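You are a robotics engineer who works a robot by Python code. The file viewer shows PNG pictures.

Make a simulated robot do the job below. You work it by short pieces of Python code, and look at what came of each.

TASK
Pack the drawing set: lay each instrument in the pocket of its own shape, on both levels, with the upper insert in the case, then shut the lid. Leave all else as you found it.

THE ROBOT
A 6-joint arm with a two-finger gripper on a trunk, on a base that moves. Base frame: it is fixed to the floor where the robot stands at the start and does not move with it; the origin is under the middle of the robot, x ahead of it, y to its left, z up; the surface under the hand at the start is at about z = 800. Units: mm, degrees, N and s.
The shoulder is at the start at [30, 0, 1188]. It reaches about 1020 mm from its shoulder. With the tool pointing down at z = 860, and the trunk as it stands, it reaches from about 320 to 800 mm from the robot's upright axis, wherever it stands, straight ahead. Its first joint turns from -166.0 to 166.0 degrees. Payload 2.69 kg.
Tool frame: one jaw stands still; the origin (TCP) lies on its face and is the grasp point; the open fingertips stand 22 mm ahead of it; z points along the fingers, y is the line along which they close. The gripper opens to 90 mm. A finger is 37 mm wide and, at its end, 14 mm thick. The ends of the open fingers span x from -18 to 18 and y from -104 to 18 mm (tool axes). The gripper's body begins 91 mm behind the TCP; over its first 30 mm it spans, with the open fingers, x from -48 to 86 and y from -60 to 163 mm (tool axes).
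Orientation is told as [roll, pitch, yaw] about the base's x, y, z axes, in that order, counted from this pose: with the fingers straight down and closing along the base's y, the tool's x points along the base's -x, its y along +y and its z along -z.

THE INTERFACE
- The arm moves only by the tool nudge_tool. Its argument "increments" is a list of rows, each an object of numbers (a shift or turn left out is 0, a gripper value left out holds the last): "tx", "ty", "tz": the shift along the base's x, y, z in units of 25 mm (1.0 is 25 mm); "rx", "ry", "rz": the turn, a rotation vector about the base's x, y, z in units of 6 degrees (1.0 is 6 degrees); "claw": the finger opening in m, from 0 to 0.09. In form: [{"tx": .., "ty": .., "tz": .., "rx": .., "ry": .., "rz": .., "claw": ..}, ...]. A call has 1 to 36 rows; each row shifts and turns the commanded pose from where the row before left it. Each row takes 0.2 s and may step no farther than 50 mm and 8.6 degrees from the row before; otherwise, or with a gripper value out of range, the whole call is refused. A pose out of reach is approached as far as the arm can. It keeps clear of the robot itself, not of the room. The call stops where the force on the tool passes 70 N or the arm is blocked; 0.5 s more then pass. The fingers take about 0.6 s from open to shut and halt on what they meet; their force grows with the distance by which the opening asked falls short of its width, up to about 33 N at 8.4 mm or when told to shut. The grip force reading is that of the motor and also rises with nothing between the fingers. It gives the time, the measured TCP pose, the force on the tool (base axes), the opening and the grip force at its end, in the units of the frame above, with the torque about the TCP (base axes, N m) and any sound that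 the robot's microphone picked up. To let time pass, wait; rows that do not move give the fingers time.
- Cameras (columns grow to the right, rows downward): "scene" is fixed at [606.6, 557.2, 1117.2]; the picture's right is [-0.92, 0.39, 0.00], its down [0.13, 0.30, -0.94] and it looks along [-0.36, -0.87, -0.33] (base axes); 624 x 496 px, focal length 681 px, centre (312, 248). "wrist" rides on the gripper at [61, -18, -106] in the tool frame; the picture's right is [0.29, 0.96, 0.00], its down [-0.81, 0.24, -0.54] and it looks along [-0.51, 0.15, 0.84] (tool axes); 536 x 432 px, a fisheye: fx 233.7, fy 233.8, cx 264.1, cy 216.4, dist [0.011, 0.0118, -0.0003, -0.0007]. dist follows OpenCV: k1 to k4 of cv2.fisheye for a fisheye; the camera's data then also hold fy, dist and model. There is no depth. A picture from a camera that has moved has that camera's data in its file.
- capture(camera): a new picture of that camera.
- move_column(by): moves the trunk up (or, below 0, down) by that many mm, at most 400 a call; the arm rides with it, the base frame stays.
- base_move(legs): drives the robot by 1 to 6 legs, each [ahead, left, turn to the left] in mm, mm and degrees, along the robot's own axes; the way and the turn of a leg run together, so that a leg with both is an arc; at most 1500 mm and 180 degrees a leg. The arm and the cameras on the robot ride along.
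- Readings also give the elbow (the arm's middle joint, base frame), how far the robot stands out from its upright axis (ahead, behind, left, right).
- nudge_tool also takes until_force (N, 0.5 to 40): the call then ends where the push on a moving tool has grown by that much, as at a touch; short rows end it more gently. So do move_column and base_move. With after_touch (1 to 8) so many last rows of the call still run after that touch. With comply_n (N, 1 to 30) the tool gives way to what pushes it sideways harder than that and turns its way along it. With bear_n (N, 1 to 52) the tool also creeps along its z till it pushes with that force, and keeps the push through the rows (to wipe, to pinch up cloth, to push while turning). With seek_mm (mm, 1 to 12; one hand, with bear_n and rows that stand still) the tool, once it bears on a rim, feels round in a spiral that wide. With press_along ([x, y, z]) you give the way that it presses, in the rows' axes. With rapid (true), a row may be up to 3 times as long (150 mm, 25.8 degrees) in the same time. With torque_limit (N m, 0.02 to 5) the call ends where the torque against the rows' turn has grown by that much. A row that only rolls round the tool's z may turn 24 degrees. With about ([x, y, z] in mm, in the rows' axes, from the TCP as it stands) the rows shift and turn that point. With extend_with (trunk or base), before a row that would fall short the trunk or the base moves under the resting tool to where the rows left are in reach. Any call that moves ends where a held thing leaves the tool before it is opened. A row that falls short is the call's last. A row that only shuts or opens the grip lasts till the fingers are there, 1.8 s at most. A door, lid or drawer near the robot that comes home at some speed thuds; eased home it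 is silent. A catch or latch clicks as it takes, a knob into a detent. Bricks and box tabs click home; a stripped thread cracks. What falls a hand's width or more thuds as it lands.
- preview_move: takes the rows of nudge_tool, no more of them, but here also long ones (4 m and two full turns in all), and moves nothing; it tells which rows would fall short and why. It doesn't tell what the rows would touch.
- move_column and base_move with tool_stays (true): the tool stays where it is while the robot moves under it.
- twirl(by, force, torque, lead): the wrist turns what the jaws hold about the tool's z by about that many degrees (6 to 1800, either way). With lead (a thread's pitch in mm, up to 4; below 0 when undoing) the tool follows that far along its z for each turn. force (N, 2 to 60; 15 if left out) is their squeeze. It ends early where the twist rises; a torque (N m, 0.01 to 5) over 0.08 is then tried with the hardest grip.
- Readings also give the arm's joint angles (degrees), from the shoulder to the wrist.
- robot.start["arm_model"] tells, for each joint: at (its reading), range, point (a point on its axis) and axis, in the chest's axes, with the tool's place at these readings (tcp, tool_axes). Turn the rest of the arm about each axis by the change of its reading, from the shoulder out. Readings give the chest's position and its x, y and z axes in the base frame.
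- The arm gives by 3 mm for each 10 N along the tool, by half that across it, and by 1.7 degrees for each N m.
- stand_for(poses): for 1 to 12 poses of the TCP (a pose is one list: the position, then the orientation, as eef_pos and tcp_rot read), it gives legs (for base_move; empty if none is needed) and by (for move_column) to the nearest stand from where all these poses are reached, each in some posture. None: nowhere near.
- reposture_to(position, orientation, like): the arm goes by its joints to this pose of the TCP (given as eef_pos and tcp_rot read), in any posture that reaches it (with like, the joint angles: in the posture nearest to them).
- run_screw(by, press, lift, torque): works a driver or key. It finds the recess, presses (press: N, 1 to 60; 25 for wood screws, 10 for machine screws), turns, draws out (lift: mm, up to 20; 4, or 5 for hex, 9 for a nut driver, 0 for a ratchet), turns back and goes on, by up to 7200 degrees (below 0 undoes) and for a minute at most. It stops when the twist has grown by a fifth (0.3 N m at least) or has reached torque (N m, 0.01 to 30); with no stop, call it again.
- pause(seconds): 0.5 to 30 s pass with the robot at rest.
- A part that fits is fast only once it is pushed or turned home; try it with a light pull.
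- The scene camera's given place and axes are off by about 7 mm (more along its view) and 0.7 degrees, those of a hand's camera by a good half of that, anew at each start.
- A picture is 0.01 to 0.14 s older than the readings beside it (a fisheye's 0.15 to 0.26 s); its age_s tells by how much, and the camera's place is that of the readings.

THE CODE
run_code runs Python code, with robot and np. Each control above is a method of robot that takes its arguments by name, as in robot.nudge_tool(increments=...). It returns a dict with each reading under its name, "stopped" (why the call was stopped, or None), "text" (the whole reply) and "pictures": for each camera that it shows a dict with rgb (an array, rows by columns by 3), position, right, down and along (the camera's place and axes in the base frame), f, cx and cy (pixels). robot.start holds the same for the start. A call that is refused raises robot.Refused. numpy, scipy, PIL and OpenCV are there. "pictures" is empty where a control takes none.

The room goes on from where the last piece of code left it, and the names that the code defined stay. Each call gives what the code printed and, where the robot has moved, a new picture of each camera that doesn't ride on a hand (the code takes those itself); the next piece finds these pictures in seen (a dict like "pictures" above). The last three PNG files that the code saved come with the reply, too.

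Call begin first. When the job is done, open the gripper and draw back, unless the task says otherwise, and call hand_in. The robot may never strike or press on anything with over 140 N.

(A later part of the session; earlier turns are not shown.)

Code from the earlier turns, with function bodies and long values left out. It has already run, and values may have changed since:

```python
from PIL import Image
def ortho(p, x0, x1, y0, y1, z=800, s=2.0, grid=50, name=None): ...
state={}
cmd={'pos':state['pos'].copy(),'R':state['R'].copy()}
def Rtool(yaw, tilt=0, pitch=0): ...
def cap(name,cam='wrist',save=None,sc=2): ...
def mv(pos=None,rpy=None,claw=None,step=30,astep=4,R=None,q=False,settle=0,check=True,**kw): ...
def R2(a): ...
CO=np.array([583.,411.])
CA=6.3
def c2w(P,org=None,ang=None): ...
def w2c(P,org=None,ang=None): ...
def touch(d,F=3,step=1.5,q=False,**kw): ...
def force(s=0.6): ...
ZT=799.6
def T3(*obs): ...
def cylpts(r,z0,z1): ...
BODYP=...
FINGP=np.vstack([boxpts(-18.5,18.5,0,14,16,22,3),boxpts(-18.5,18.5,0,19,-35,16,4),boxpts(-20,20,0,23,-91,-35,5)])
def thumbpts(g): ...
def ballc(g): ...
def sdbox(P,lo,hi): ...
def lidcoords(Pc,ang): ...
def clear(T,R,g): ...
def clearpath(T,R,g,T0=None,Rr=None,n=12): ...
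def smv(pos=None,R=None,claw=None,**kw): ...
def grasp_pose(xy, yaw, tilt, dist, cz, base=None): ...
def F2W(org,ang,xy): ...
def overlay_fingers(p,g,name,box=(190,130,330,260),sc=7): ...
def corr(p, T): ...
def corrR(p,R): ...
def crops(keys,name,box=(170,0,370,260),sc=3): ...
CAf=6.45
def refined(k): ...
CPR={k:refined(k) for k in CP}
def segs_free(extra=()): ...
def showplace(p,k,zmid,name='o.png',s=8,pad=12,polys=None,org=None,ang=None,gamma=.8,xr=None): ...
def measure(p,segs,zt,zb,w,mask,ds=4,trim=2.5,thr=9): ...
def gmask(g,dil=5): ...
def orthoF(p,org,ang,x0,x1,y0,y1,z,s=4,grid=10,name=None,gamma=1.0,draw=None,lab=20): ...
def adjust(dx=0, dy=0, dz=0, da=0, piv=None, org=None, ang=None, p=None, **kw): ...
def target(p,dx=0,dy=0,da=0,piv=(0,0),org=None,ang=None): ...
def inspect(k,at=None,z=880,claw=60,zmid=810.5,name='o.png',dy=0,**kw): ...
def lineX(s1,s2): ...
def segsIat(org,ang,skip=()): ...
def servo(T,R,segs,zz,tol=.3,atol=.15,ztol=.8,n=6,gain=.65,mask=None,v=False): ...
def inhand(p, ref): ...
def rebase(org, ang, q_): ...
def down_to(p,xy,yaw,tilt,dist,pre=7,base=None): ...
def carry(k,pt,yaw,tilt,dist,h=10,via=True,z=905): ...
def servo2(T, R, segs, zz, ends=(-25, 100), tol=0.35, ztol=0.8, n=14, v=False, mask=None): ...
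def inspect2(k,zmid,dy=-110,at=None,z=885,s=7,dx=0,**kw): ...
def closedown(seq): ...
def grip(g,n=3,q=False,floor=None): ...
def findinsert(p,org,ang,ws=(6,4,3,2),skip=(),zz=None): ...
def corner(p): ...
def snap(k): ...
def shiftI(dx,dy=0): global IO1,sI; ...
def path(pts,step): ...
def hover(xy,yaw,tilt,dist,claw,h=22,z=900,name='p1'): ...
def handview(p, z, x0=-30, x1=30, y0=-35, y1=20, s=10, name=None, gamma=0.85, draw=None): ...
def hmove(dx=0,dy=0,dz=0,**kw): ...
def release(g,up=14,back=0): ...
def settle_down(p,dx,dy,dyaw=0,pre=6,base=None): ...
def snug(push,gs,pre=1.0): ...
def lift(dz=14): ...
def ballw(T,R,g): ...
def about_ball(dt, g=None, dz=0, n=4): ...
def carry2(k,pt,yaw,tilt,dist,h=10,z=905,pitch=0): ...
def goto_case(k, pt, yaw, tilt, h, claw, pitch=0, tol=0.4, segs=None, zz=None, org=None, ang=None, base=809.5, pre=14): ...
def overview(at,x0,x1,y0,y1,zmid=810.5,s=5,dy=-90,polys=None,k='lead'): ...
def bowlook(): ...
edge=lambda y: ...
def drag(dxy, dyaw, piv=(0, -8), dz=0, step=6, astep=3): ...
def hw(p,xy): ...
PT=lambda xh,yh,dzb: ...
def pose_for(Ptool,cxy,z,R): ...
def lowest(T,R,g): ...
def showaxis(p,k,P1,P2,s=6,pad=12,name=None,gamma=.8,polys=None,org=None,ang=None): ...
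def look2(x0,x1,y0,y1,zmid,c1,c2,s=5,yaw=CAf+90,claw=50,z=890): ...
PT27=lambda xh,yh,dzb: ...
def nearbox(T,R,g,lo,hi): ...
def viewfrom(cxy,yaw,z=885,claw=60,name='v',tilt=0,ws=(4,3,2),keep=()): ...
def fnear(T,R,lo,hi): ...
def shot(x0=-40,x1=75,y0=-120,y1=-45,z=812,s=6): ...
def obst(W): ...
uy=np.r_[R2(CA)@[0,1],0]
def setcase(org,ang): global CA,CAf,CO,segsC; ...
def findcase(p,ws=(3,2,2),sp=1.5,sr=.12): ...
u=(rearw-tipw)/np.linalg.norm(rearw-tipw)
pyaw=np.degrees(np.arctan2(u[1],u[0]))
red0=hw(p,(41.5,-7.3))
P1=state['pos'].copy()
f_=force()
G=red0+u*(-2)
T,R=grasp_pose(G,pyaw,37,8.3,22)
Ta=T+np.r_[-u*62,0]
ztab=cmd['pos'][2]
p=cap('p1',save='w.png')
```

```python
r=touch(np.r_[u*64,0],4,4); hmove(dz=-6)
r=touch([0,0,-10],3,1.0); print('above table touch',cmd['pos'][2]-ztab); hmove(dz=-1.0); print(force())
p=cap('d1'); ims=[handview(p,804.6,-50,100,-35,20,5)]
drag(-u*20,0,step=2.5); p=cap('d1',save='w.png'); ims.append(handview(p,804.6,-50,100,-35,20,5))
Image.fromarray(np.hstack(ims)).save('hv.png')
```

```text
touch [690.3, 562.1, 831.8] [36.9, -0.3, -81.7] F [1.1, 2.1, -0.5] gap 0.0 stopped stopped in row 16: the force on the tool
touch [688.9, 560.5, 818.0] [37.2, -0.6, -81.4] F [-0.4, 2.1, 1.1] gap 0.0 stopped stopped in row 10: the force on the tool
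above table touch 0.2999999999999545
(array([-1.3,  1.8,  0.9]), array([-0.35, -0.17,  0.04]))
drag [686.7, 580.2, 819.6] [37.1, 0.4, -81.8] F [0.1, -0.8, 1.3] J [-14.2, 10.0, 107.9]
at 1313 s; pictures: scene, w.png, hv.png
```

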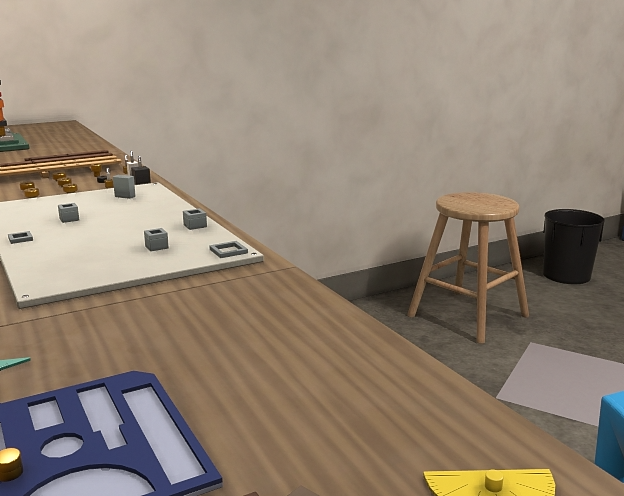

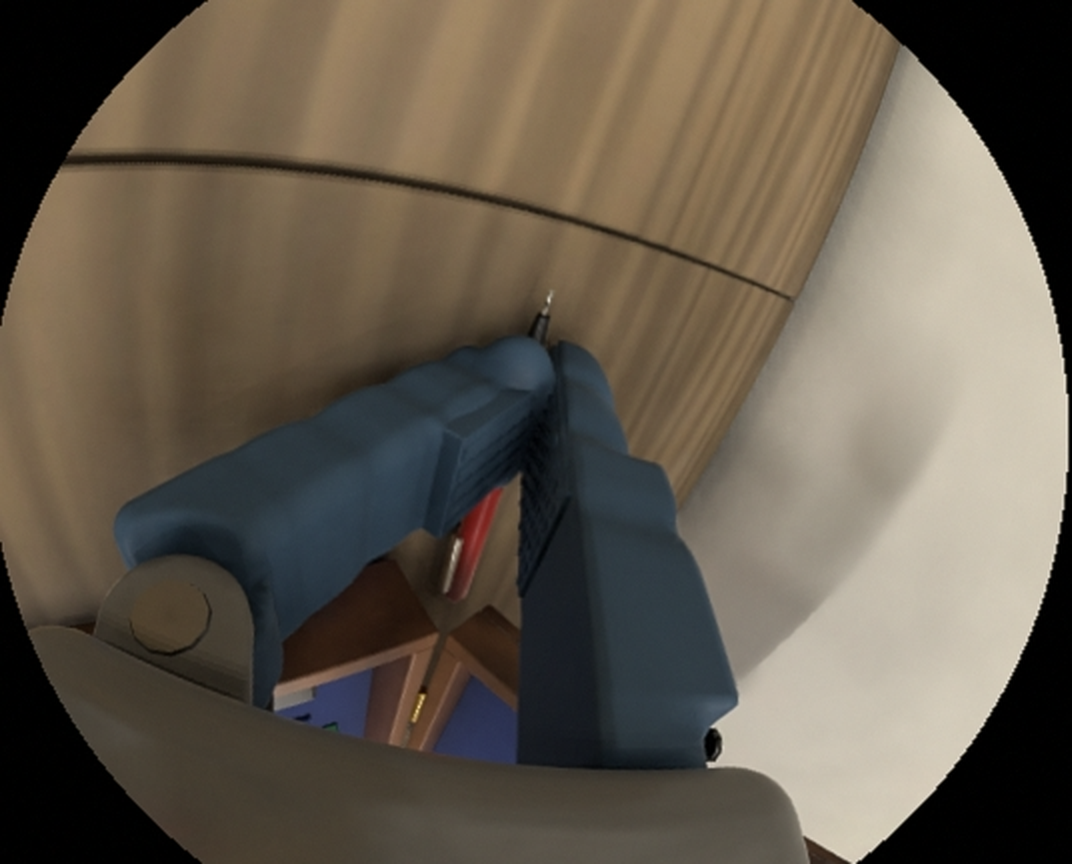

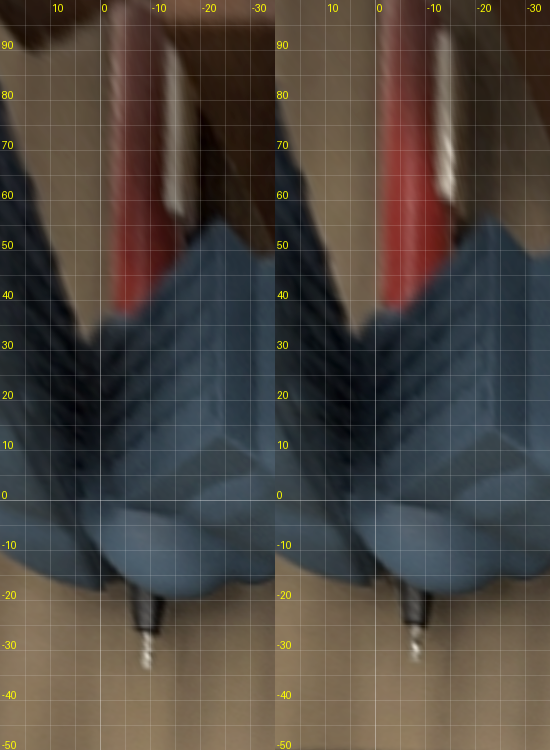

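```python
m=BODYP[:,1]>=90; BODYP[m,0]*=46/35
drag(-u*25,0,step=2.5); p=cap('d1'); ims=[handview(p,804.6,-80,100,-35,20,4.5)]
hmove(dz=4,step=2); hmove(dx=30,step=6); r=touch([0,0,-7],3,1.0); hmove(dz=-.8); print(force())
drag(-u*50,0,step=3); p=cap('d1',save='w.png'); ims.append(handview(p,804.6,-80,100,-35,20,4.5))
Image.fromarray(np.hstack(ims)).save('hv.png'); print(w2c(hw(p,(0,-9))))
```

```text
drag [684.7, 607.4, 819.2] [37.1, 0.2, -81.8] F [-0.5, -1.8, 2.8] J [-21.6, 10.9, 117.1]
touch [687.6, 576.2, 817.8] [37.2, 0.4, -81.8] F [0.0, 0.6, 1.9] gap 0.0 stopped stopped in row 6: the force on the tool 
(array([0.2, 0.4, 1.3]), array([ 0.  , -0.03,  0.02]))
drag [680.7, 625.8, 818.4] [37.1, 0.4, -81.9] F [0.7, -1.4, 4.2] J [-26.3, 11.7, 123.2]
[119.21817006 250.19499372]
at 1324 s; pictures: scene, w.png, hv.png
```

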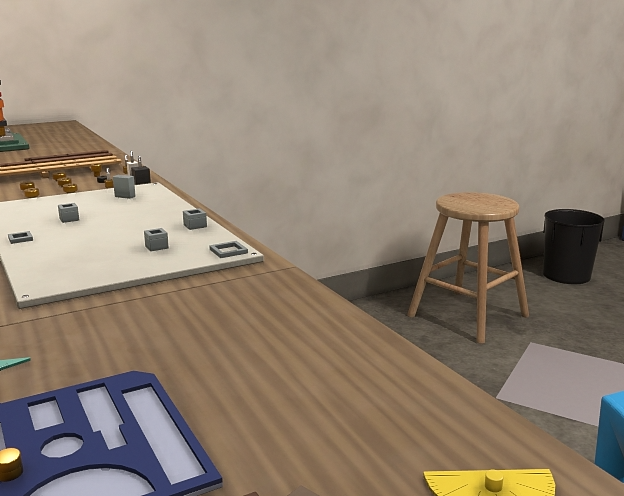

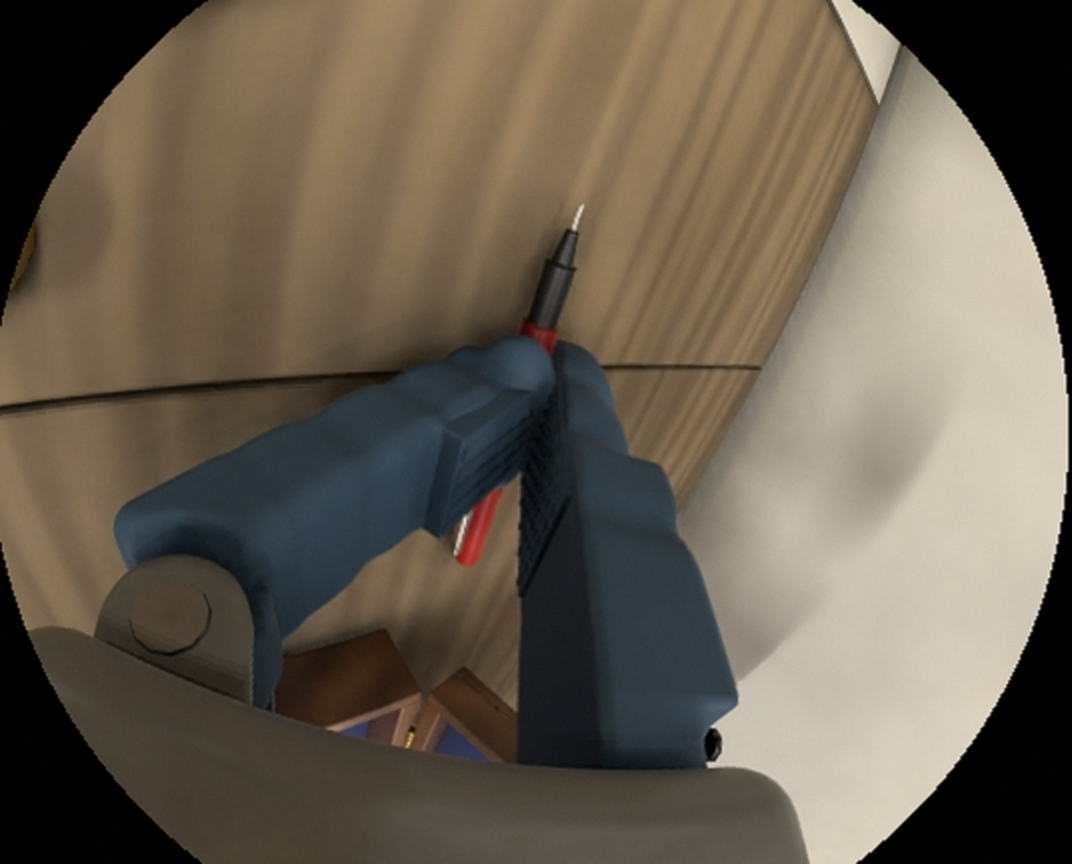

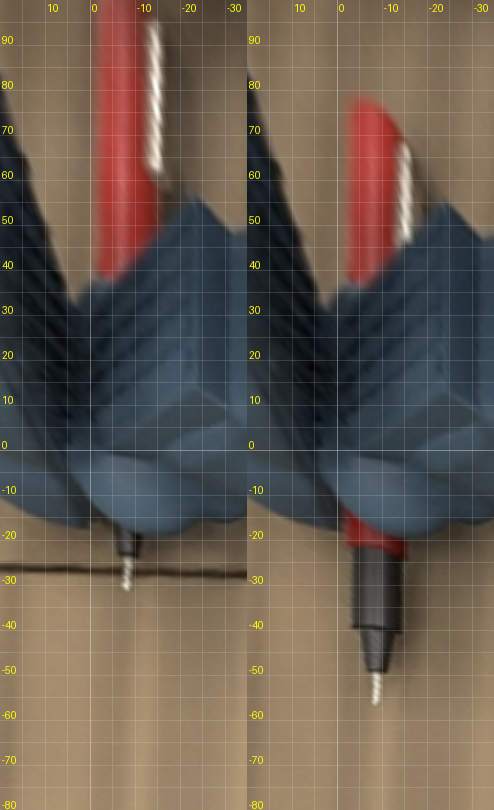

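```python
EXTRA={'ring':(np.array([555,660.]),16,812),'stand':(np.array([440,662.]),19,850),'rknob':(np.array([373,556.]),7,817),'wdisc':(np.array([570,702.]),16,815),'gdisc':(np.array([520,700.]),15,820),'greenp':(np.array([441,705.]),12,850)}
def extra_clear(T,R,g):
    W=np.vstack([BODYP,FINGP,thumbpts(g)])@R.T+T; out={}
    for k,(c_,r_,top) in EXTRA.items():
        dr=np.linalg.norm(W[:,:2]-c_,axis=1)-r_; dz=W[:,2]-top
        d=np.where((dr>0)&(dz>0),np.hypot(dr,dz),np.maximum(dr,dz)).min()
        if d<15: out[k]=round(float(d),1)
    return out
for cxy,yw in (((119,232),-82),((85,222),-82),((55,218),-75),((50,218),-50),((45,222),-20),((35,228),6),((-10,232),6),((-120,245),6),((-200,258),6),((-280,258),6)):
    T,R=grasp_pose(c2w(cxy),yw,37,9,1); b_,f_=clear(T,R,0)
    print(cxy,yw,{k:round(float(v),1) for k,v in b_.items() if v<25},{k:round(float(v),1) for k,v in f_.items() if v<15 and k!='table'},extra_clear(T,R,0))
print({k:w2c(v[0]).round() for k,v in EXTRA.items()})
```

```text
(119, 232) -82 {} {} {}
(85, 222) -82 {} {} {}
(55, 218) -75 {'left': 24.3} {} {}
(50, 218) -50 {'left': 20.1} {'left': 12.4} {}
(45, 222) -20 {'left': 20.1} {'left': 1.4} {}
(35, 228) 6 {'lid': 20.0, 'back': 21.1, 'left': 22.9} {'left': 4.6} {}
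(-10, 232) 6 {'left': 21.3} {'left': 6.3} {}
(-120, 245) 6 {'front': 20.1, 'left': 20.1} {'front': 12.4, 'left': 12.4} {}
(-200, 258) 6 {} {} {'rknob': -4.1}
(-280, 258) 6 {} {} {}
{'ring': array([ -7., 297.]), 'stand': array([-121.,  311.]), 'rknob': array([-198.,  213.]), 'wdisc': array([ 13., 337.]), 'gdisc': array([-37., 340.]), 'greenp': array([-115.,  354.])}
at 1324 s; pictures: none, as the robot has not moved
```

```python
def cradle_at(): 
    c=cmd['pos']+22*cmd['R'][:,2]; yw=np.degrees(np.arctan2(-cmd['R'][1,0],-cmd['R'][0,0])); return c[:2]+R2(yw)@[0,-9],yw
def drag_to(cxy,yw,step=4,astep=2.5,world=False):
    c,y0=cradle_at(); tgt=np.array(cxy,float) if world else c2w(cxy); da=(yw-y0+180)%360-180
    return drag(tgt-c,da,piv=(0,-9),step=step,astep=astep)
def recradle(dx):
    hmove(dz=4,step=2); hmove(dx=dx,step=6); r=touch([0,0,-7],3,1.0); hmove(dz=-.8)
recradle(17); ims=[]
for cxy,yw in (((70,226),-76),((55,230),-45),((42,238),-15),((10,240),8)):
    drag_to(cxy,yw); p=cap('d1',save='w.png'); ims.append(handview(p,804.6,-85,75,-35,20,4))
Image.fromarray(np.hstack(ims)).save('hv.png')
```

```text
touch [682.3, 609.3, 817.4] [37.3, 0.4, -81.8] F [0.2, -0.2, 2.4] gap 0.0 stopped stopped in row 6: the force on the tool 
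drag [635.3, 596.1, 817.6] [37.0, 0.5, -76.3] F [0.4, 0.9, 3.2] J [2.5, 5.0, 88.0]
drag [621.4, 596.3, 819.5] [37.2, 0.5, -45.1] F [-0.5, 0.8, 6.0] J [61.7, 25.5, -1.0]
drag [607.7, 601.2, 819.7] [37.0, 0.3, -15.4] F [0.7, -0.1, 5.8] J [50.6, 48.0, -16.4]
drag [577.6, 598.3, 821.2] [37.3, 0.1, 7.8] F [1.2, 0.3, 3.8] J [42.5, 63.1, -29.1]
at 1340 s; pictures: scene, w.png, hv.png
```

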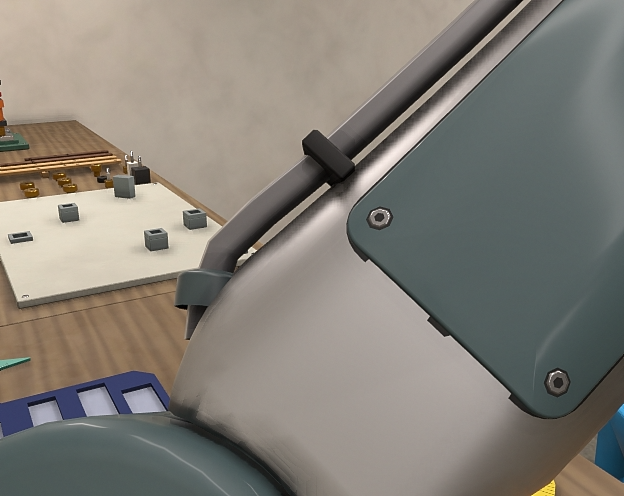

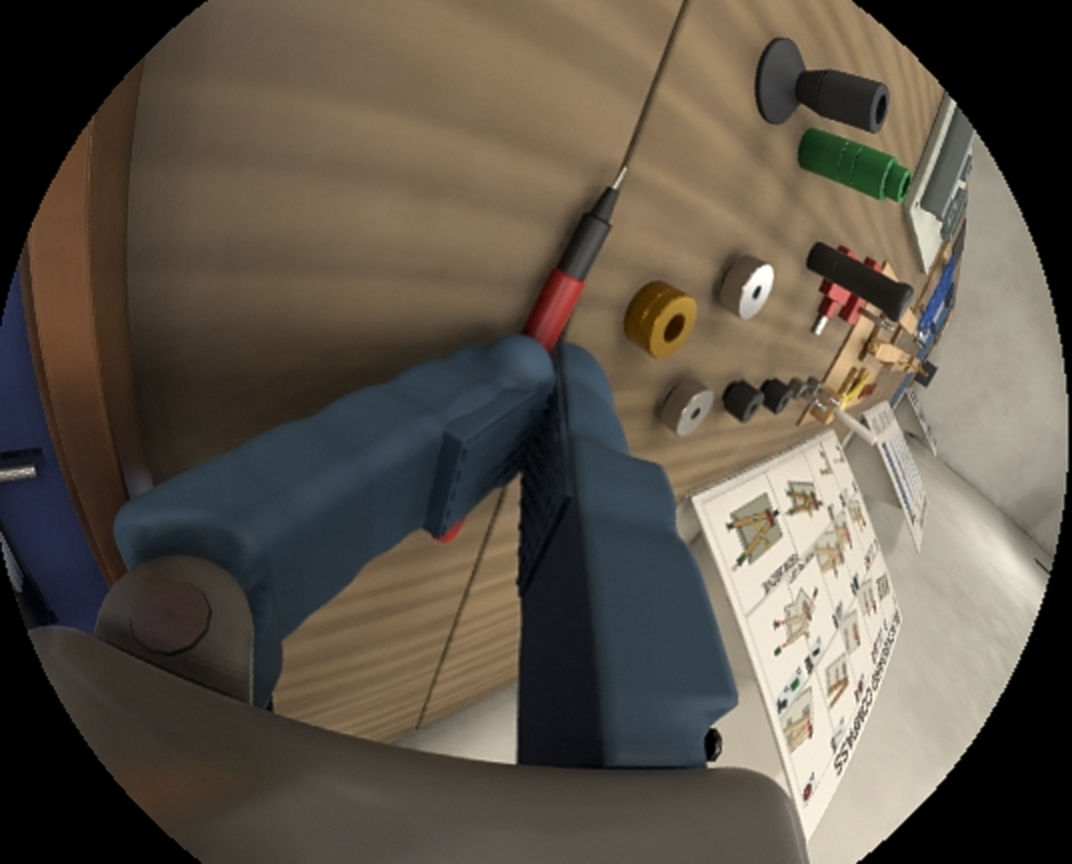

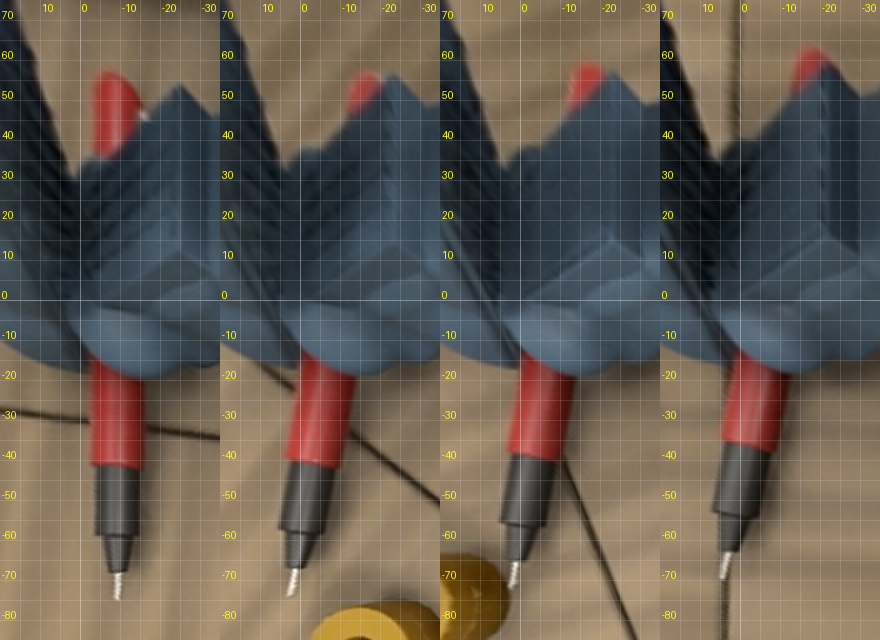

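```python
import inspect as _insp
p=cap('w0',save='w.png')
ps=cap('s0',cam='scene',save='s.png')
ortho(p,300,700,430,720,z=804,s=2.5,grid=25,name='o.png')
print(cradle_at(), w2c(cradle_at()[0]))
```

```text
(array([577.34668806, 605.01655165]), np.float64(7.999999999999994)) [ 10. 240.]
at 1340 s; pictures: w.png, s.png, o.png
```

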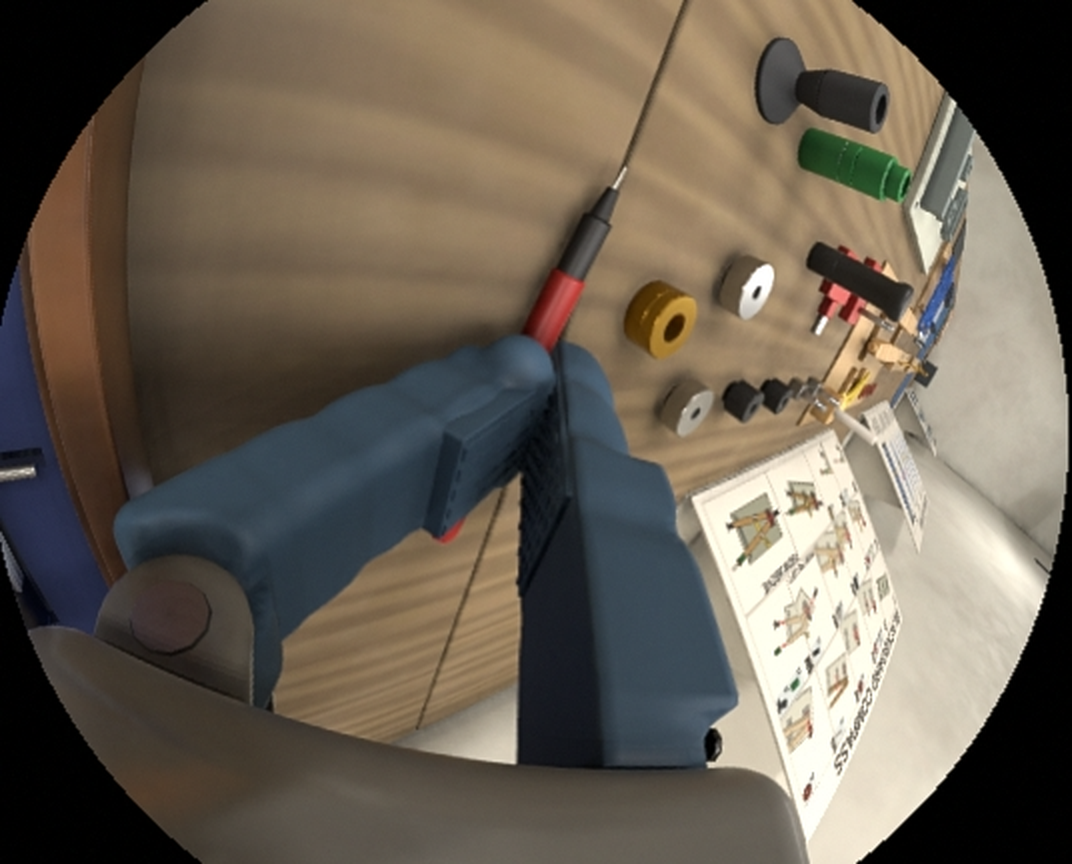

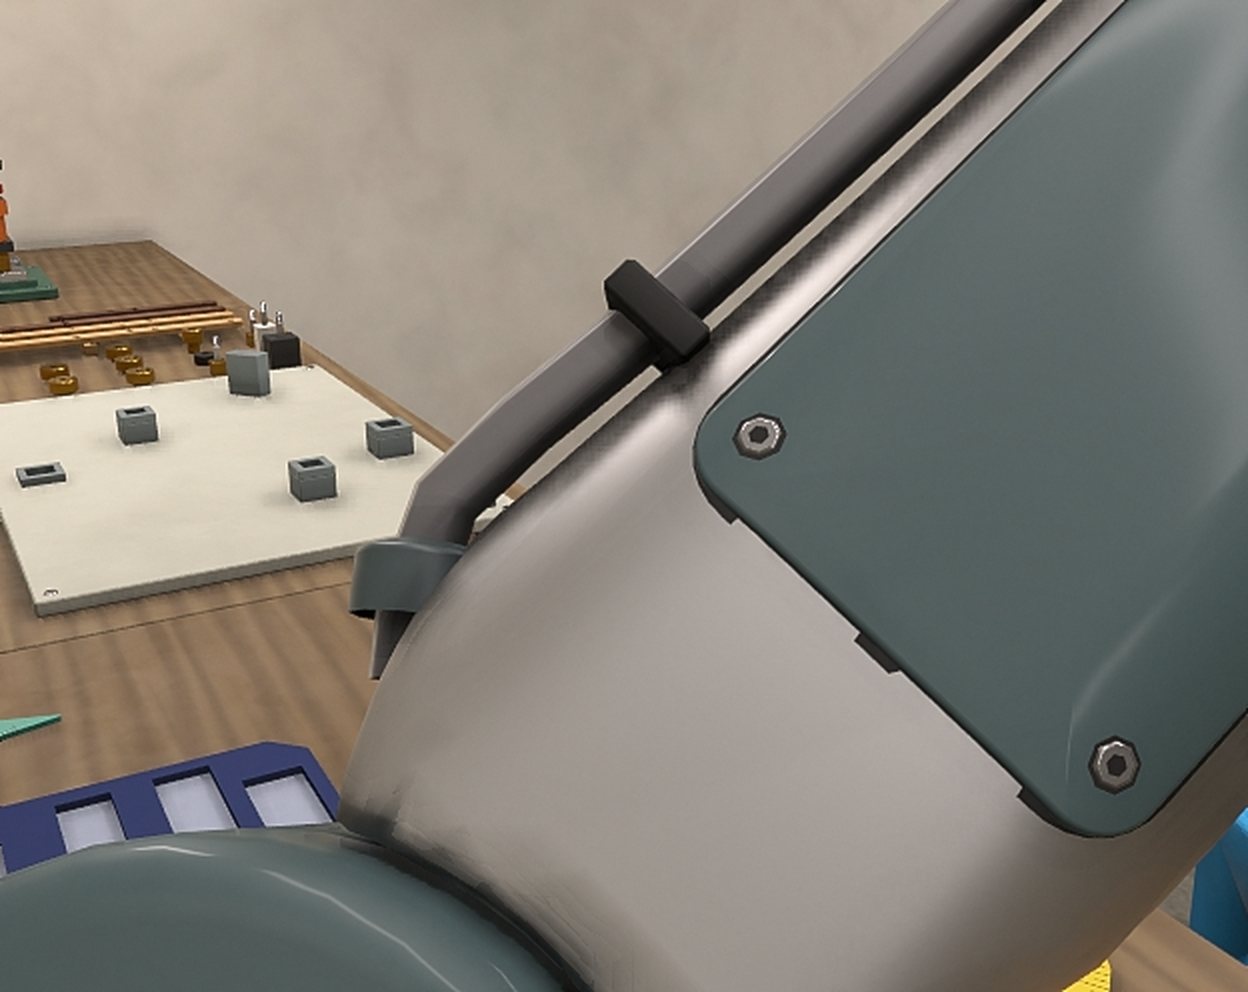

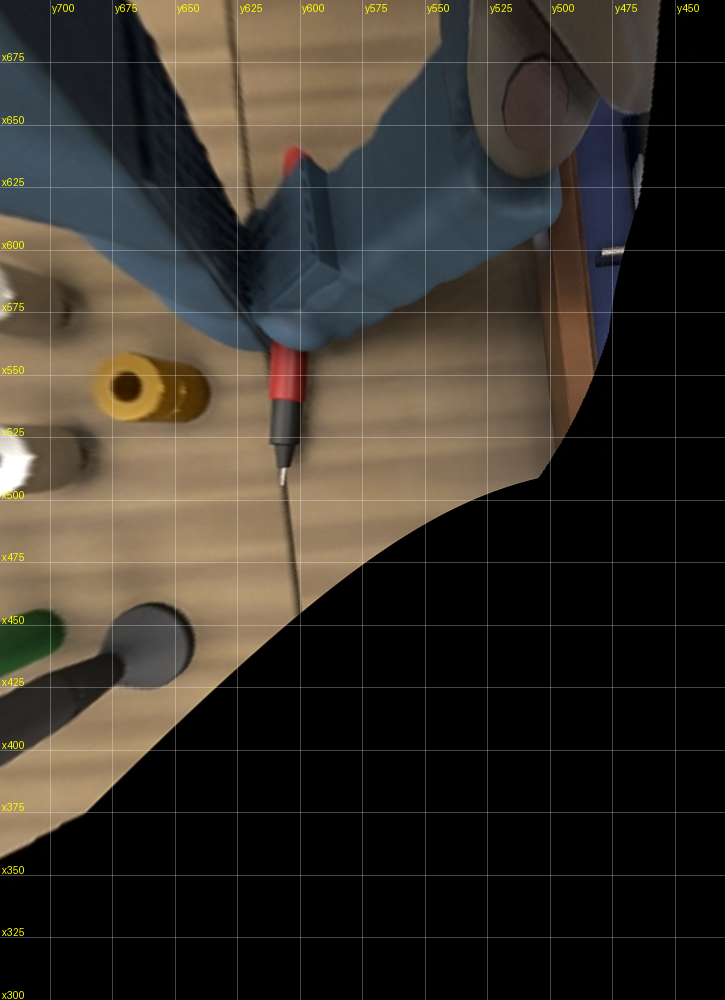

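```python
hmove(dz=5,step=2); hmove(dz=20,step=5)
mv(np.r_[cmd['pos'][:2],900],q=True,step=15)
smv([440,590,905],R=Rtool(6,0),claw=40,settle=2)
p=cap('w1',save='w.png')
ortho(p,200,680,380,720,z=802,s=2.2,grid=25,name='o.png');
```

```text
t 1345.7 pos [440.6, 589.7, 905.2] rot [-0.2, 0.2, 5.7] err [ 0.6 -0.3  0.2] [-0.2  0.2 -0.3] F [-0.5, 0.0, 0.6] gap 39.9 grip 0.1 J [-0.2, 56.3, 13.4] stopped None
at 1346 s; pictures: scene, w.png, o.png
```

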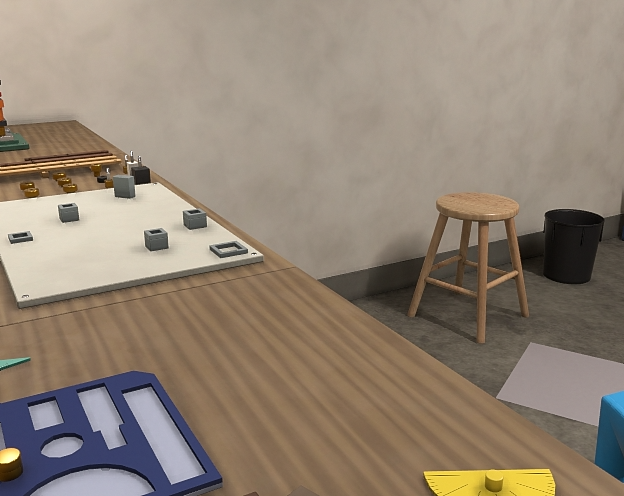

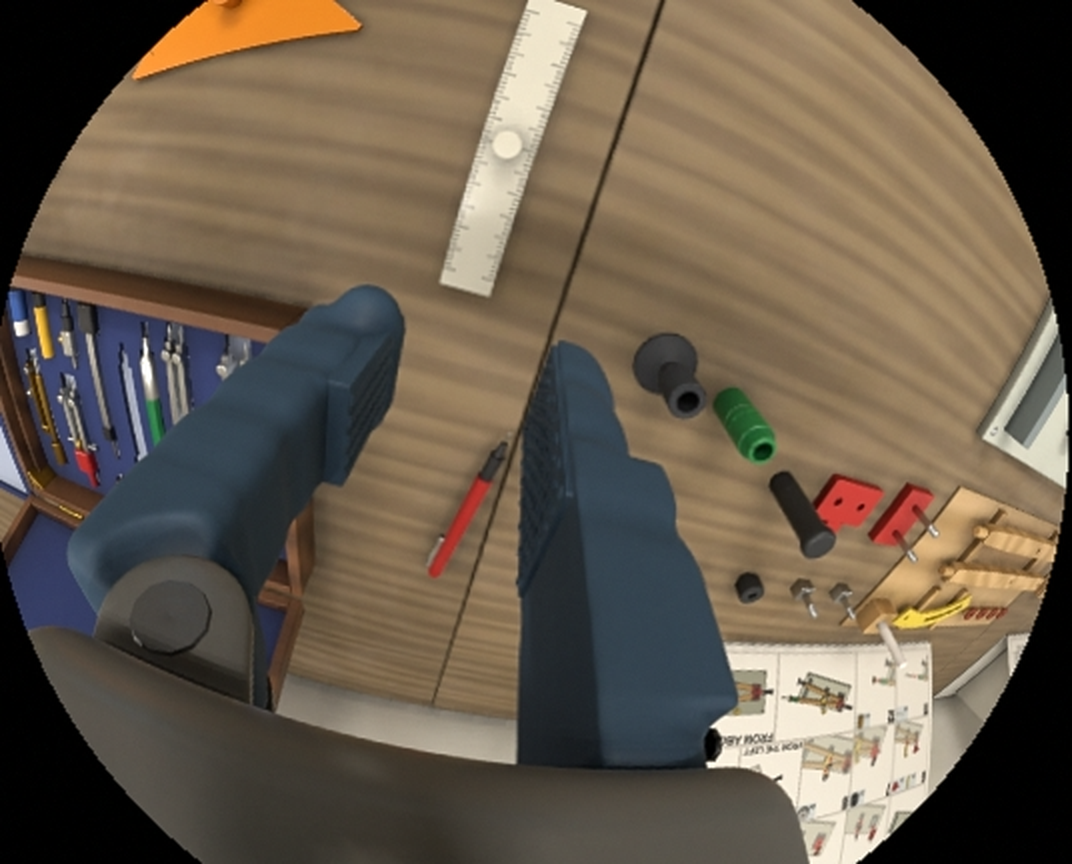

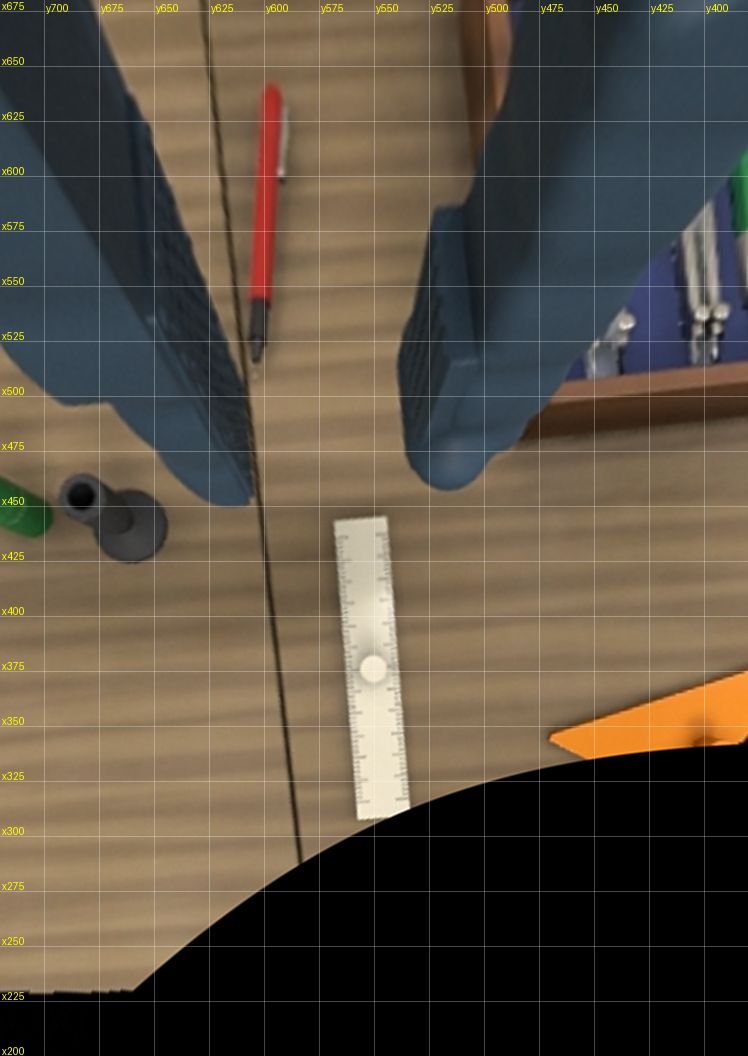

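```python
p=hover((376,551),4.3,14,9,28,h=25)
print(p['tcp'],p['position'])
a=handview(p,802,-80,80,-45,25,s=6); b=handview(p,813,-80,80,-45,25,s=6)
Image.fromarray(np.hstack([a,b])).save('o.png')
```

```text
t 1348.8 pos [375.9, 552.5, 848.8] rot [13.9, 0.2, 3.9] err [ 0.2 -2.2  2.9] [-0.1  0.2 -0.4] F [0.1, 0.0, 0.3] gap 28.3 grip 0.1 J [20.7, 42.8, -9.9] stopped None 
[375.9 552.5 848.8] [316.92616471 504.25863262 947.12733795]
at 1349 s; pictures: scene, w.png, o.png
```

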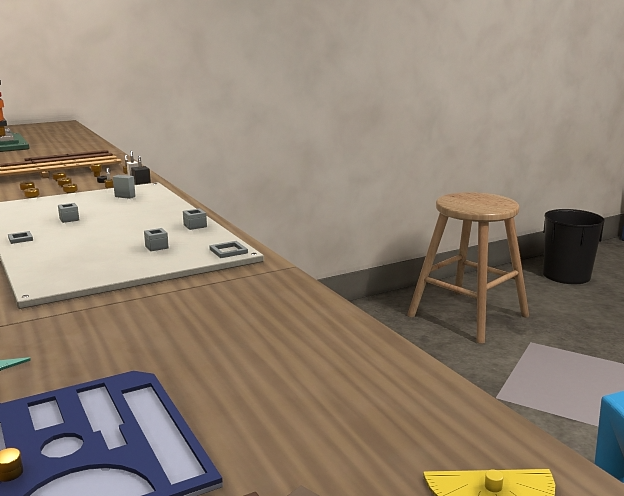

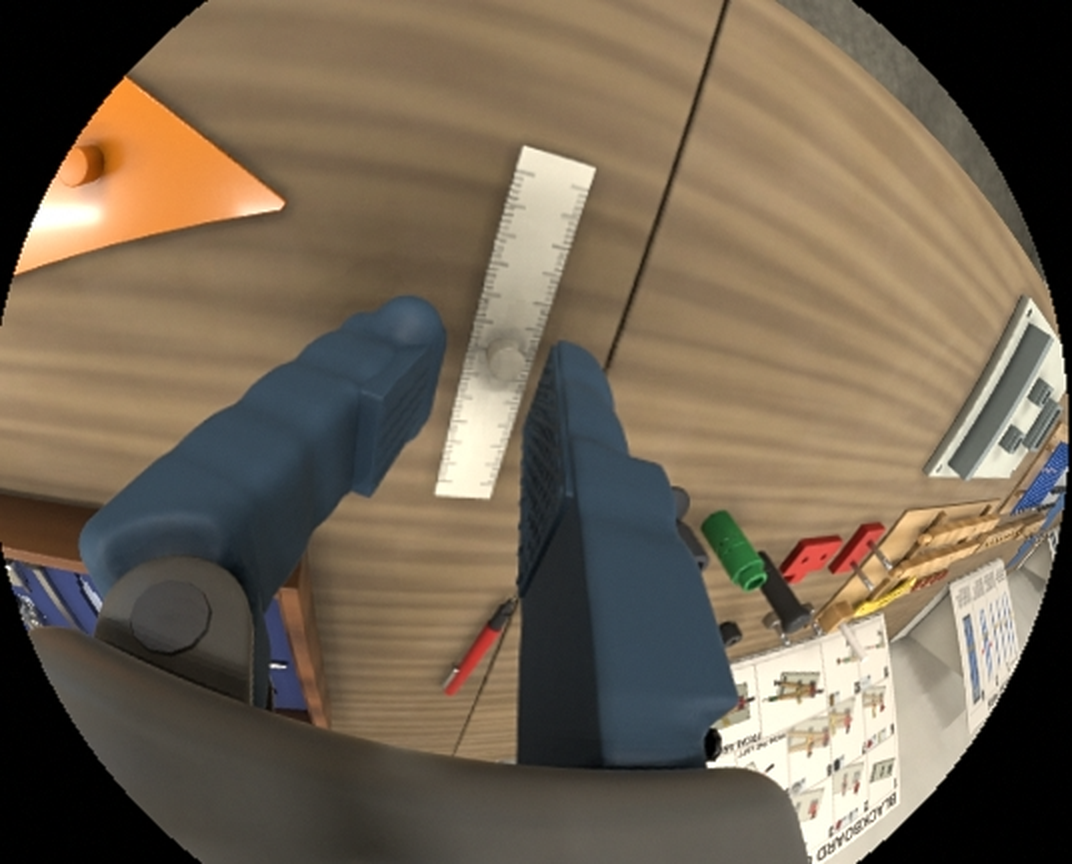

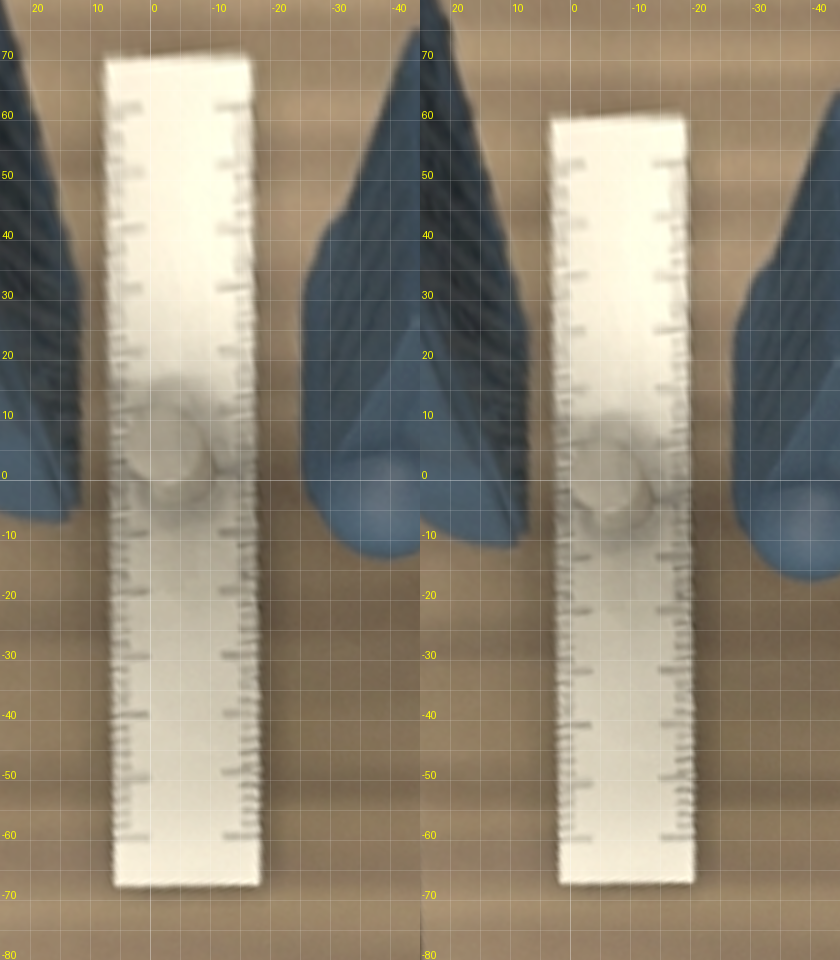

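```python
KR=hw(p,(0.9,-5.8)); print(KR)
T,R=grasp_pose(KR,4.4,19,10.6,16,base=802.8)
mv(corr(p,T),R=corrR(p,R),claw=15.5,settle=3,step=8)
p=cap('p1',save='w.png')
a=handview(p,803,-80,80,-45,25,s=6); b=handview(p,812.5,-80,80,-45,25,s=6)
Image.fromarray(np.hstack([a,b])).save('o.png'); print(lowest(p['tcp'],p['R'],15.5))
```

```text
[376.75856968 552.04235302]
t 1350.1 pos [376.0, 554.9, 838.6] rot [18.8, 0.1, 4.5] err [-0.3 -2.7  1.9] [-0.3  0.3 -0.3] F [-0.5, -0.3, -0.8] gap 15.0 grip 0.0 J [28.6, 42.6, -19.3] stopped None 
(np.float64(817.7414594229216), np.float64(815.804814452102))
at 1350 s; pictures: scene, w.png, o.png
```

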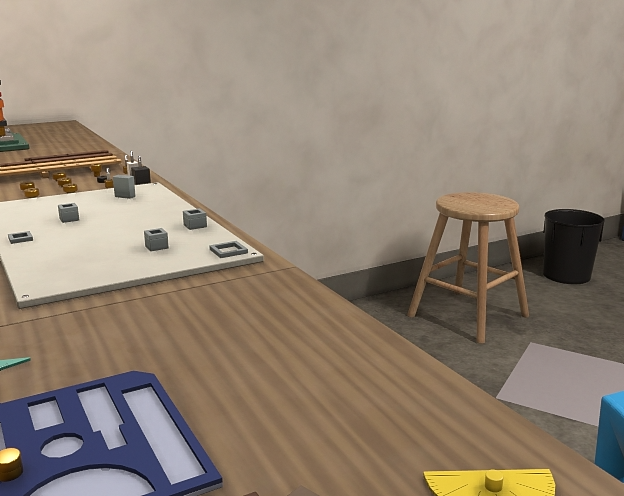

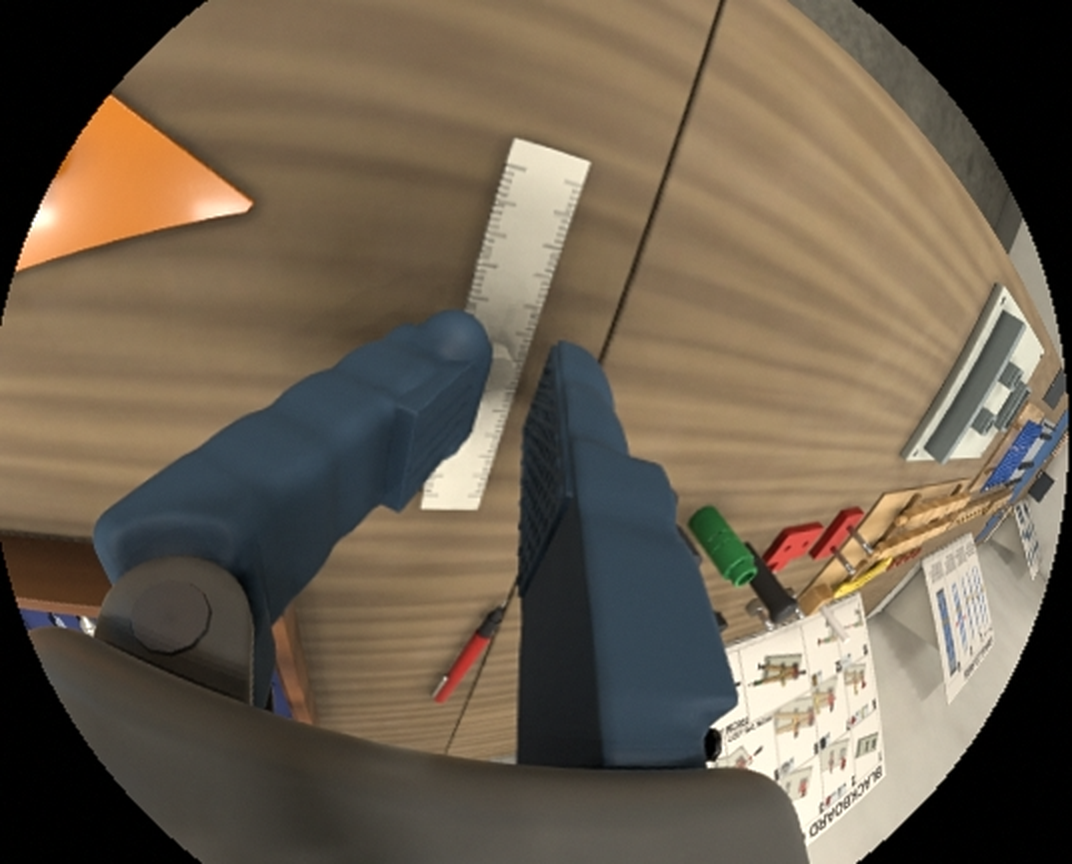

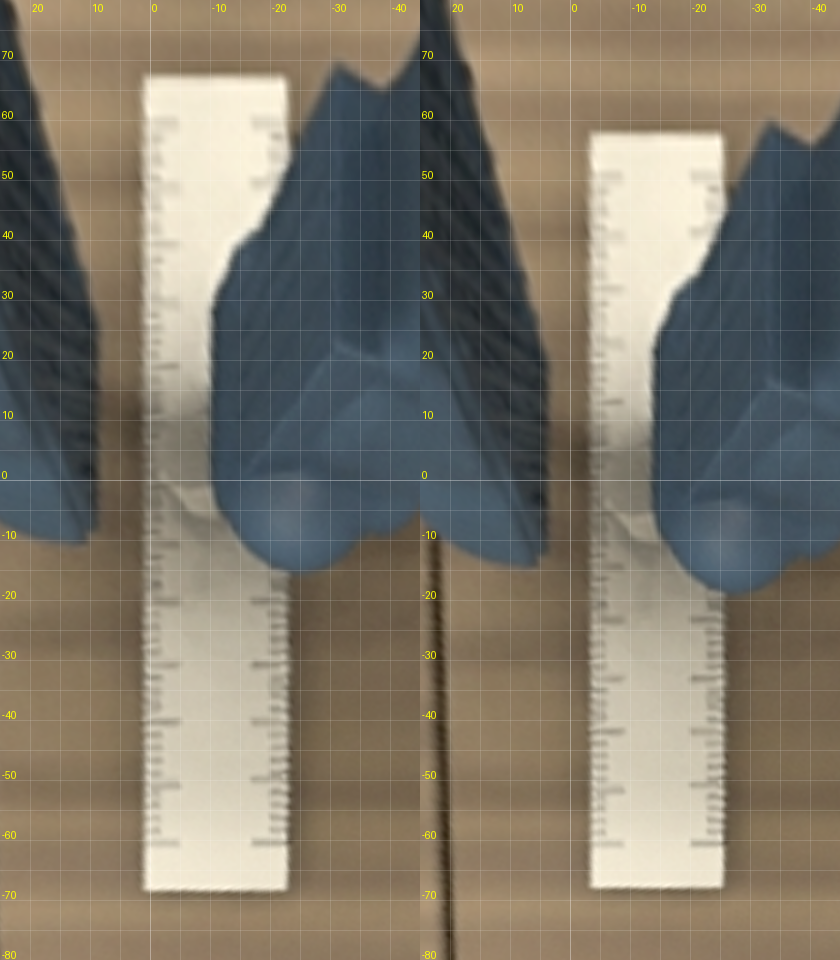

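```python
p2=settle_down(p,-0.4,-0.3,0,pre=6,base=802.8)
a=handview(p2,803,-80,80,-45,25,s=5)
p3=snug(1.2,[8,0],pre=0.3)
b=handview(p3,803,-80,80,-45,25,s=5)
p4=lift(12)
c=handview(p4,803+p4['tcp'][2]-p3['tcp'][2],-80,80,-45,25,s=5)
Image.fromarray(np.hstack([a,b,c])).save('o.png'); cap('p4',save='w.png'); print(p2['tcp'],p3['tcp'],p4['tcp'])
```

```text
touch [376.4, 554.7, 824.0] [19.4, 0.0, 4.5] F [-1.3, 0.8, 0.4] gap 15.0 stopped stopped in row 6: the force on the tool 
grip: gap 10.4 force 7.8 F [0.1, -0.6, 3.8] pos [376.1, 553.4, 823.4] None
grip: gap 9.6 force 29.4 F [-0.6, 1.1, 3.0] pos [376.0, 553.3, 823.4] None
lifted: gap 9.6 grip 29.0
[376.4 554.7 824. ] [376.  553.3 823.4] [377.1 553.8 833. ]
at 1359 s; pictures: scene, o.png, w.png
```

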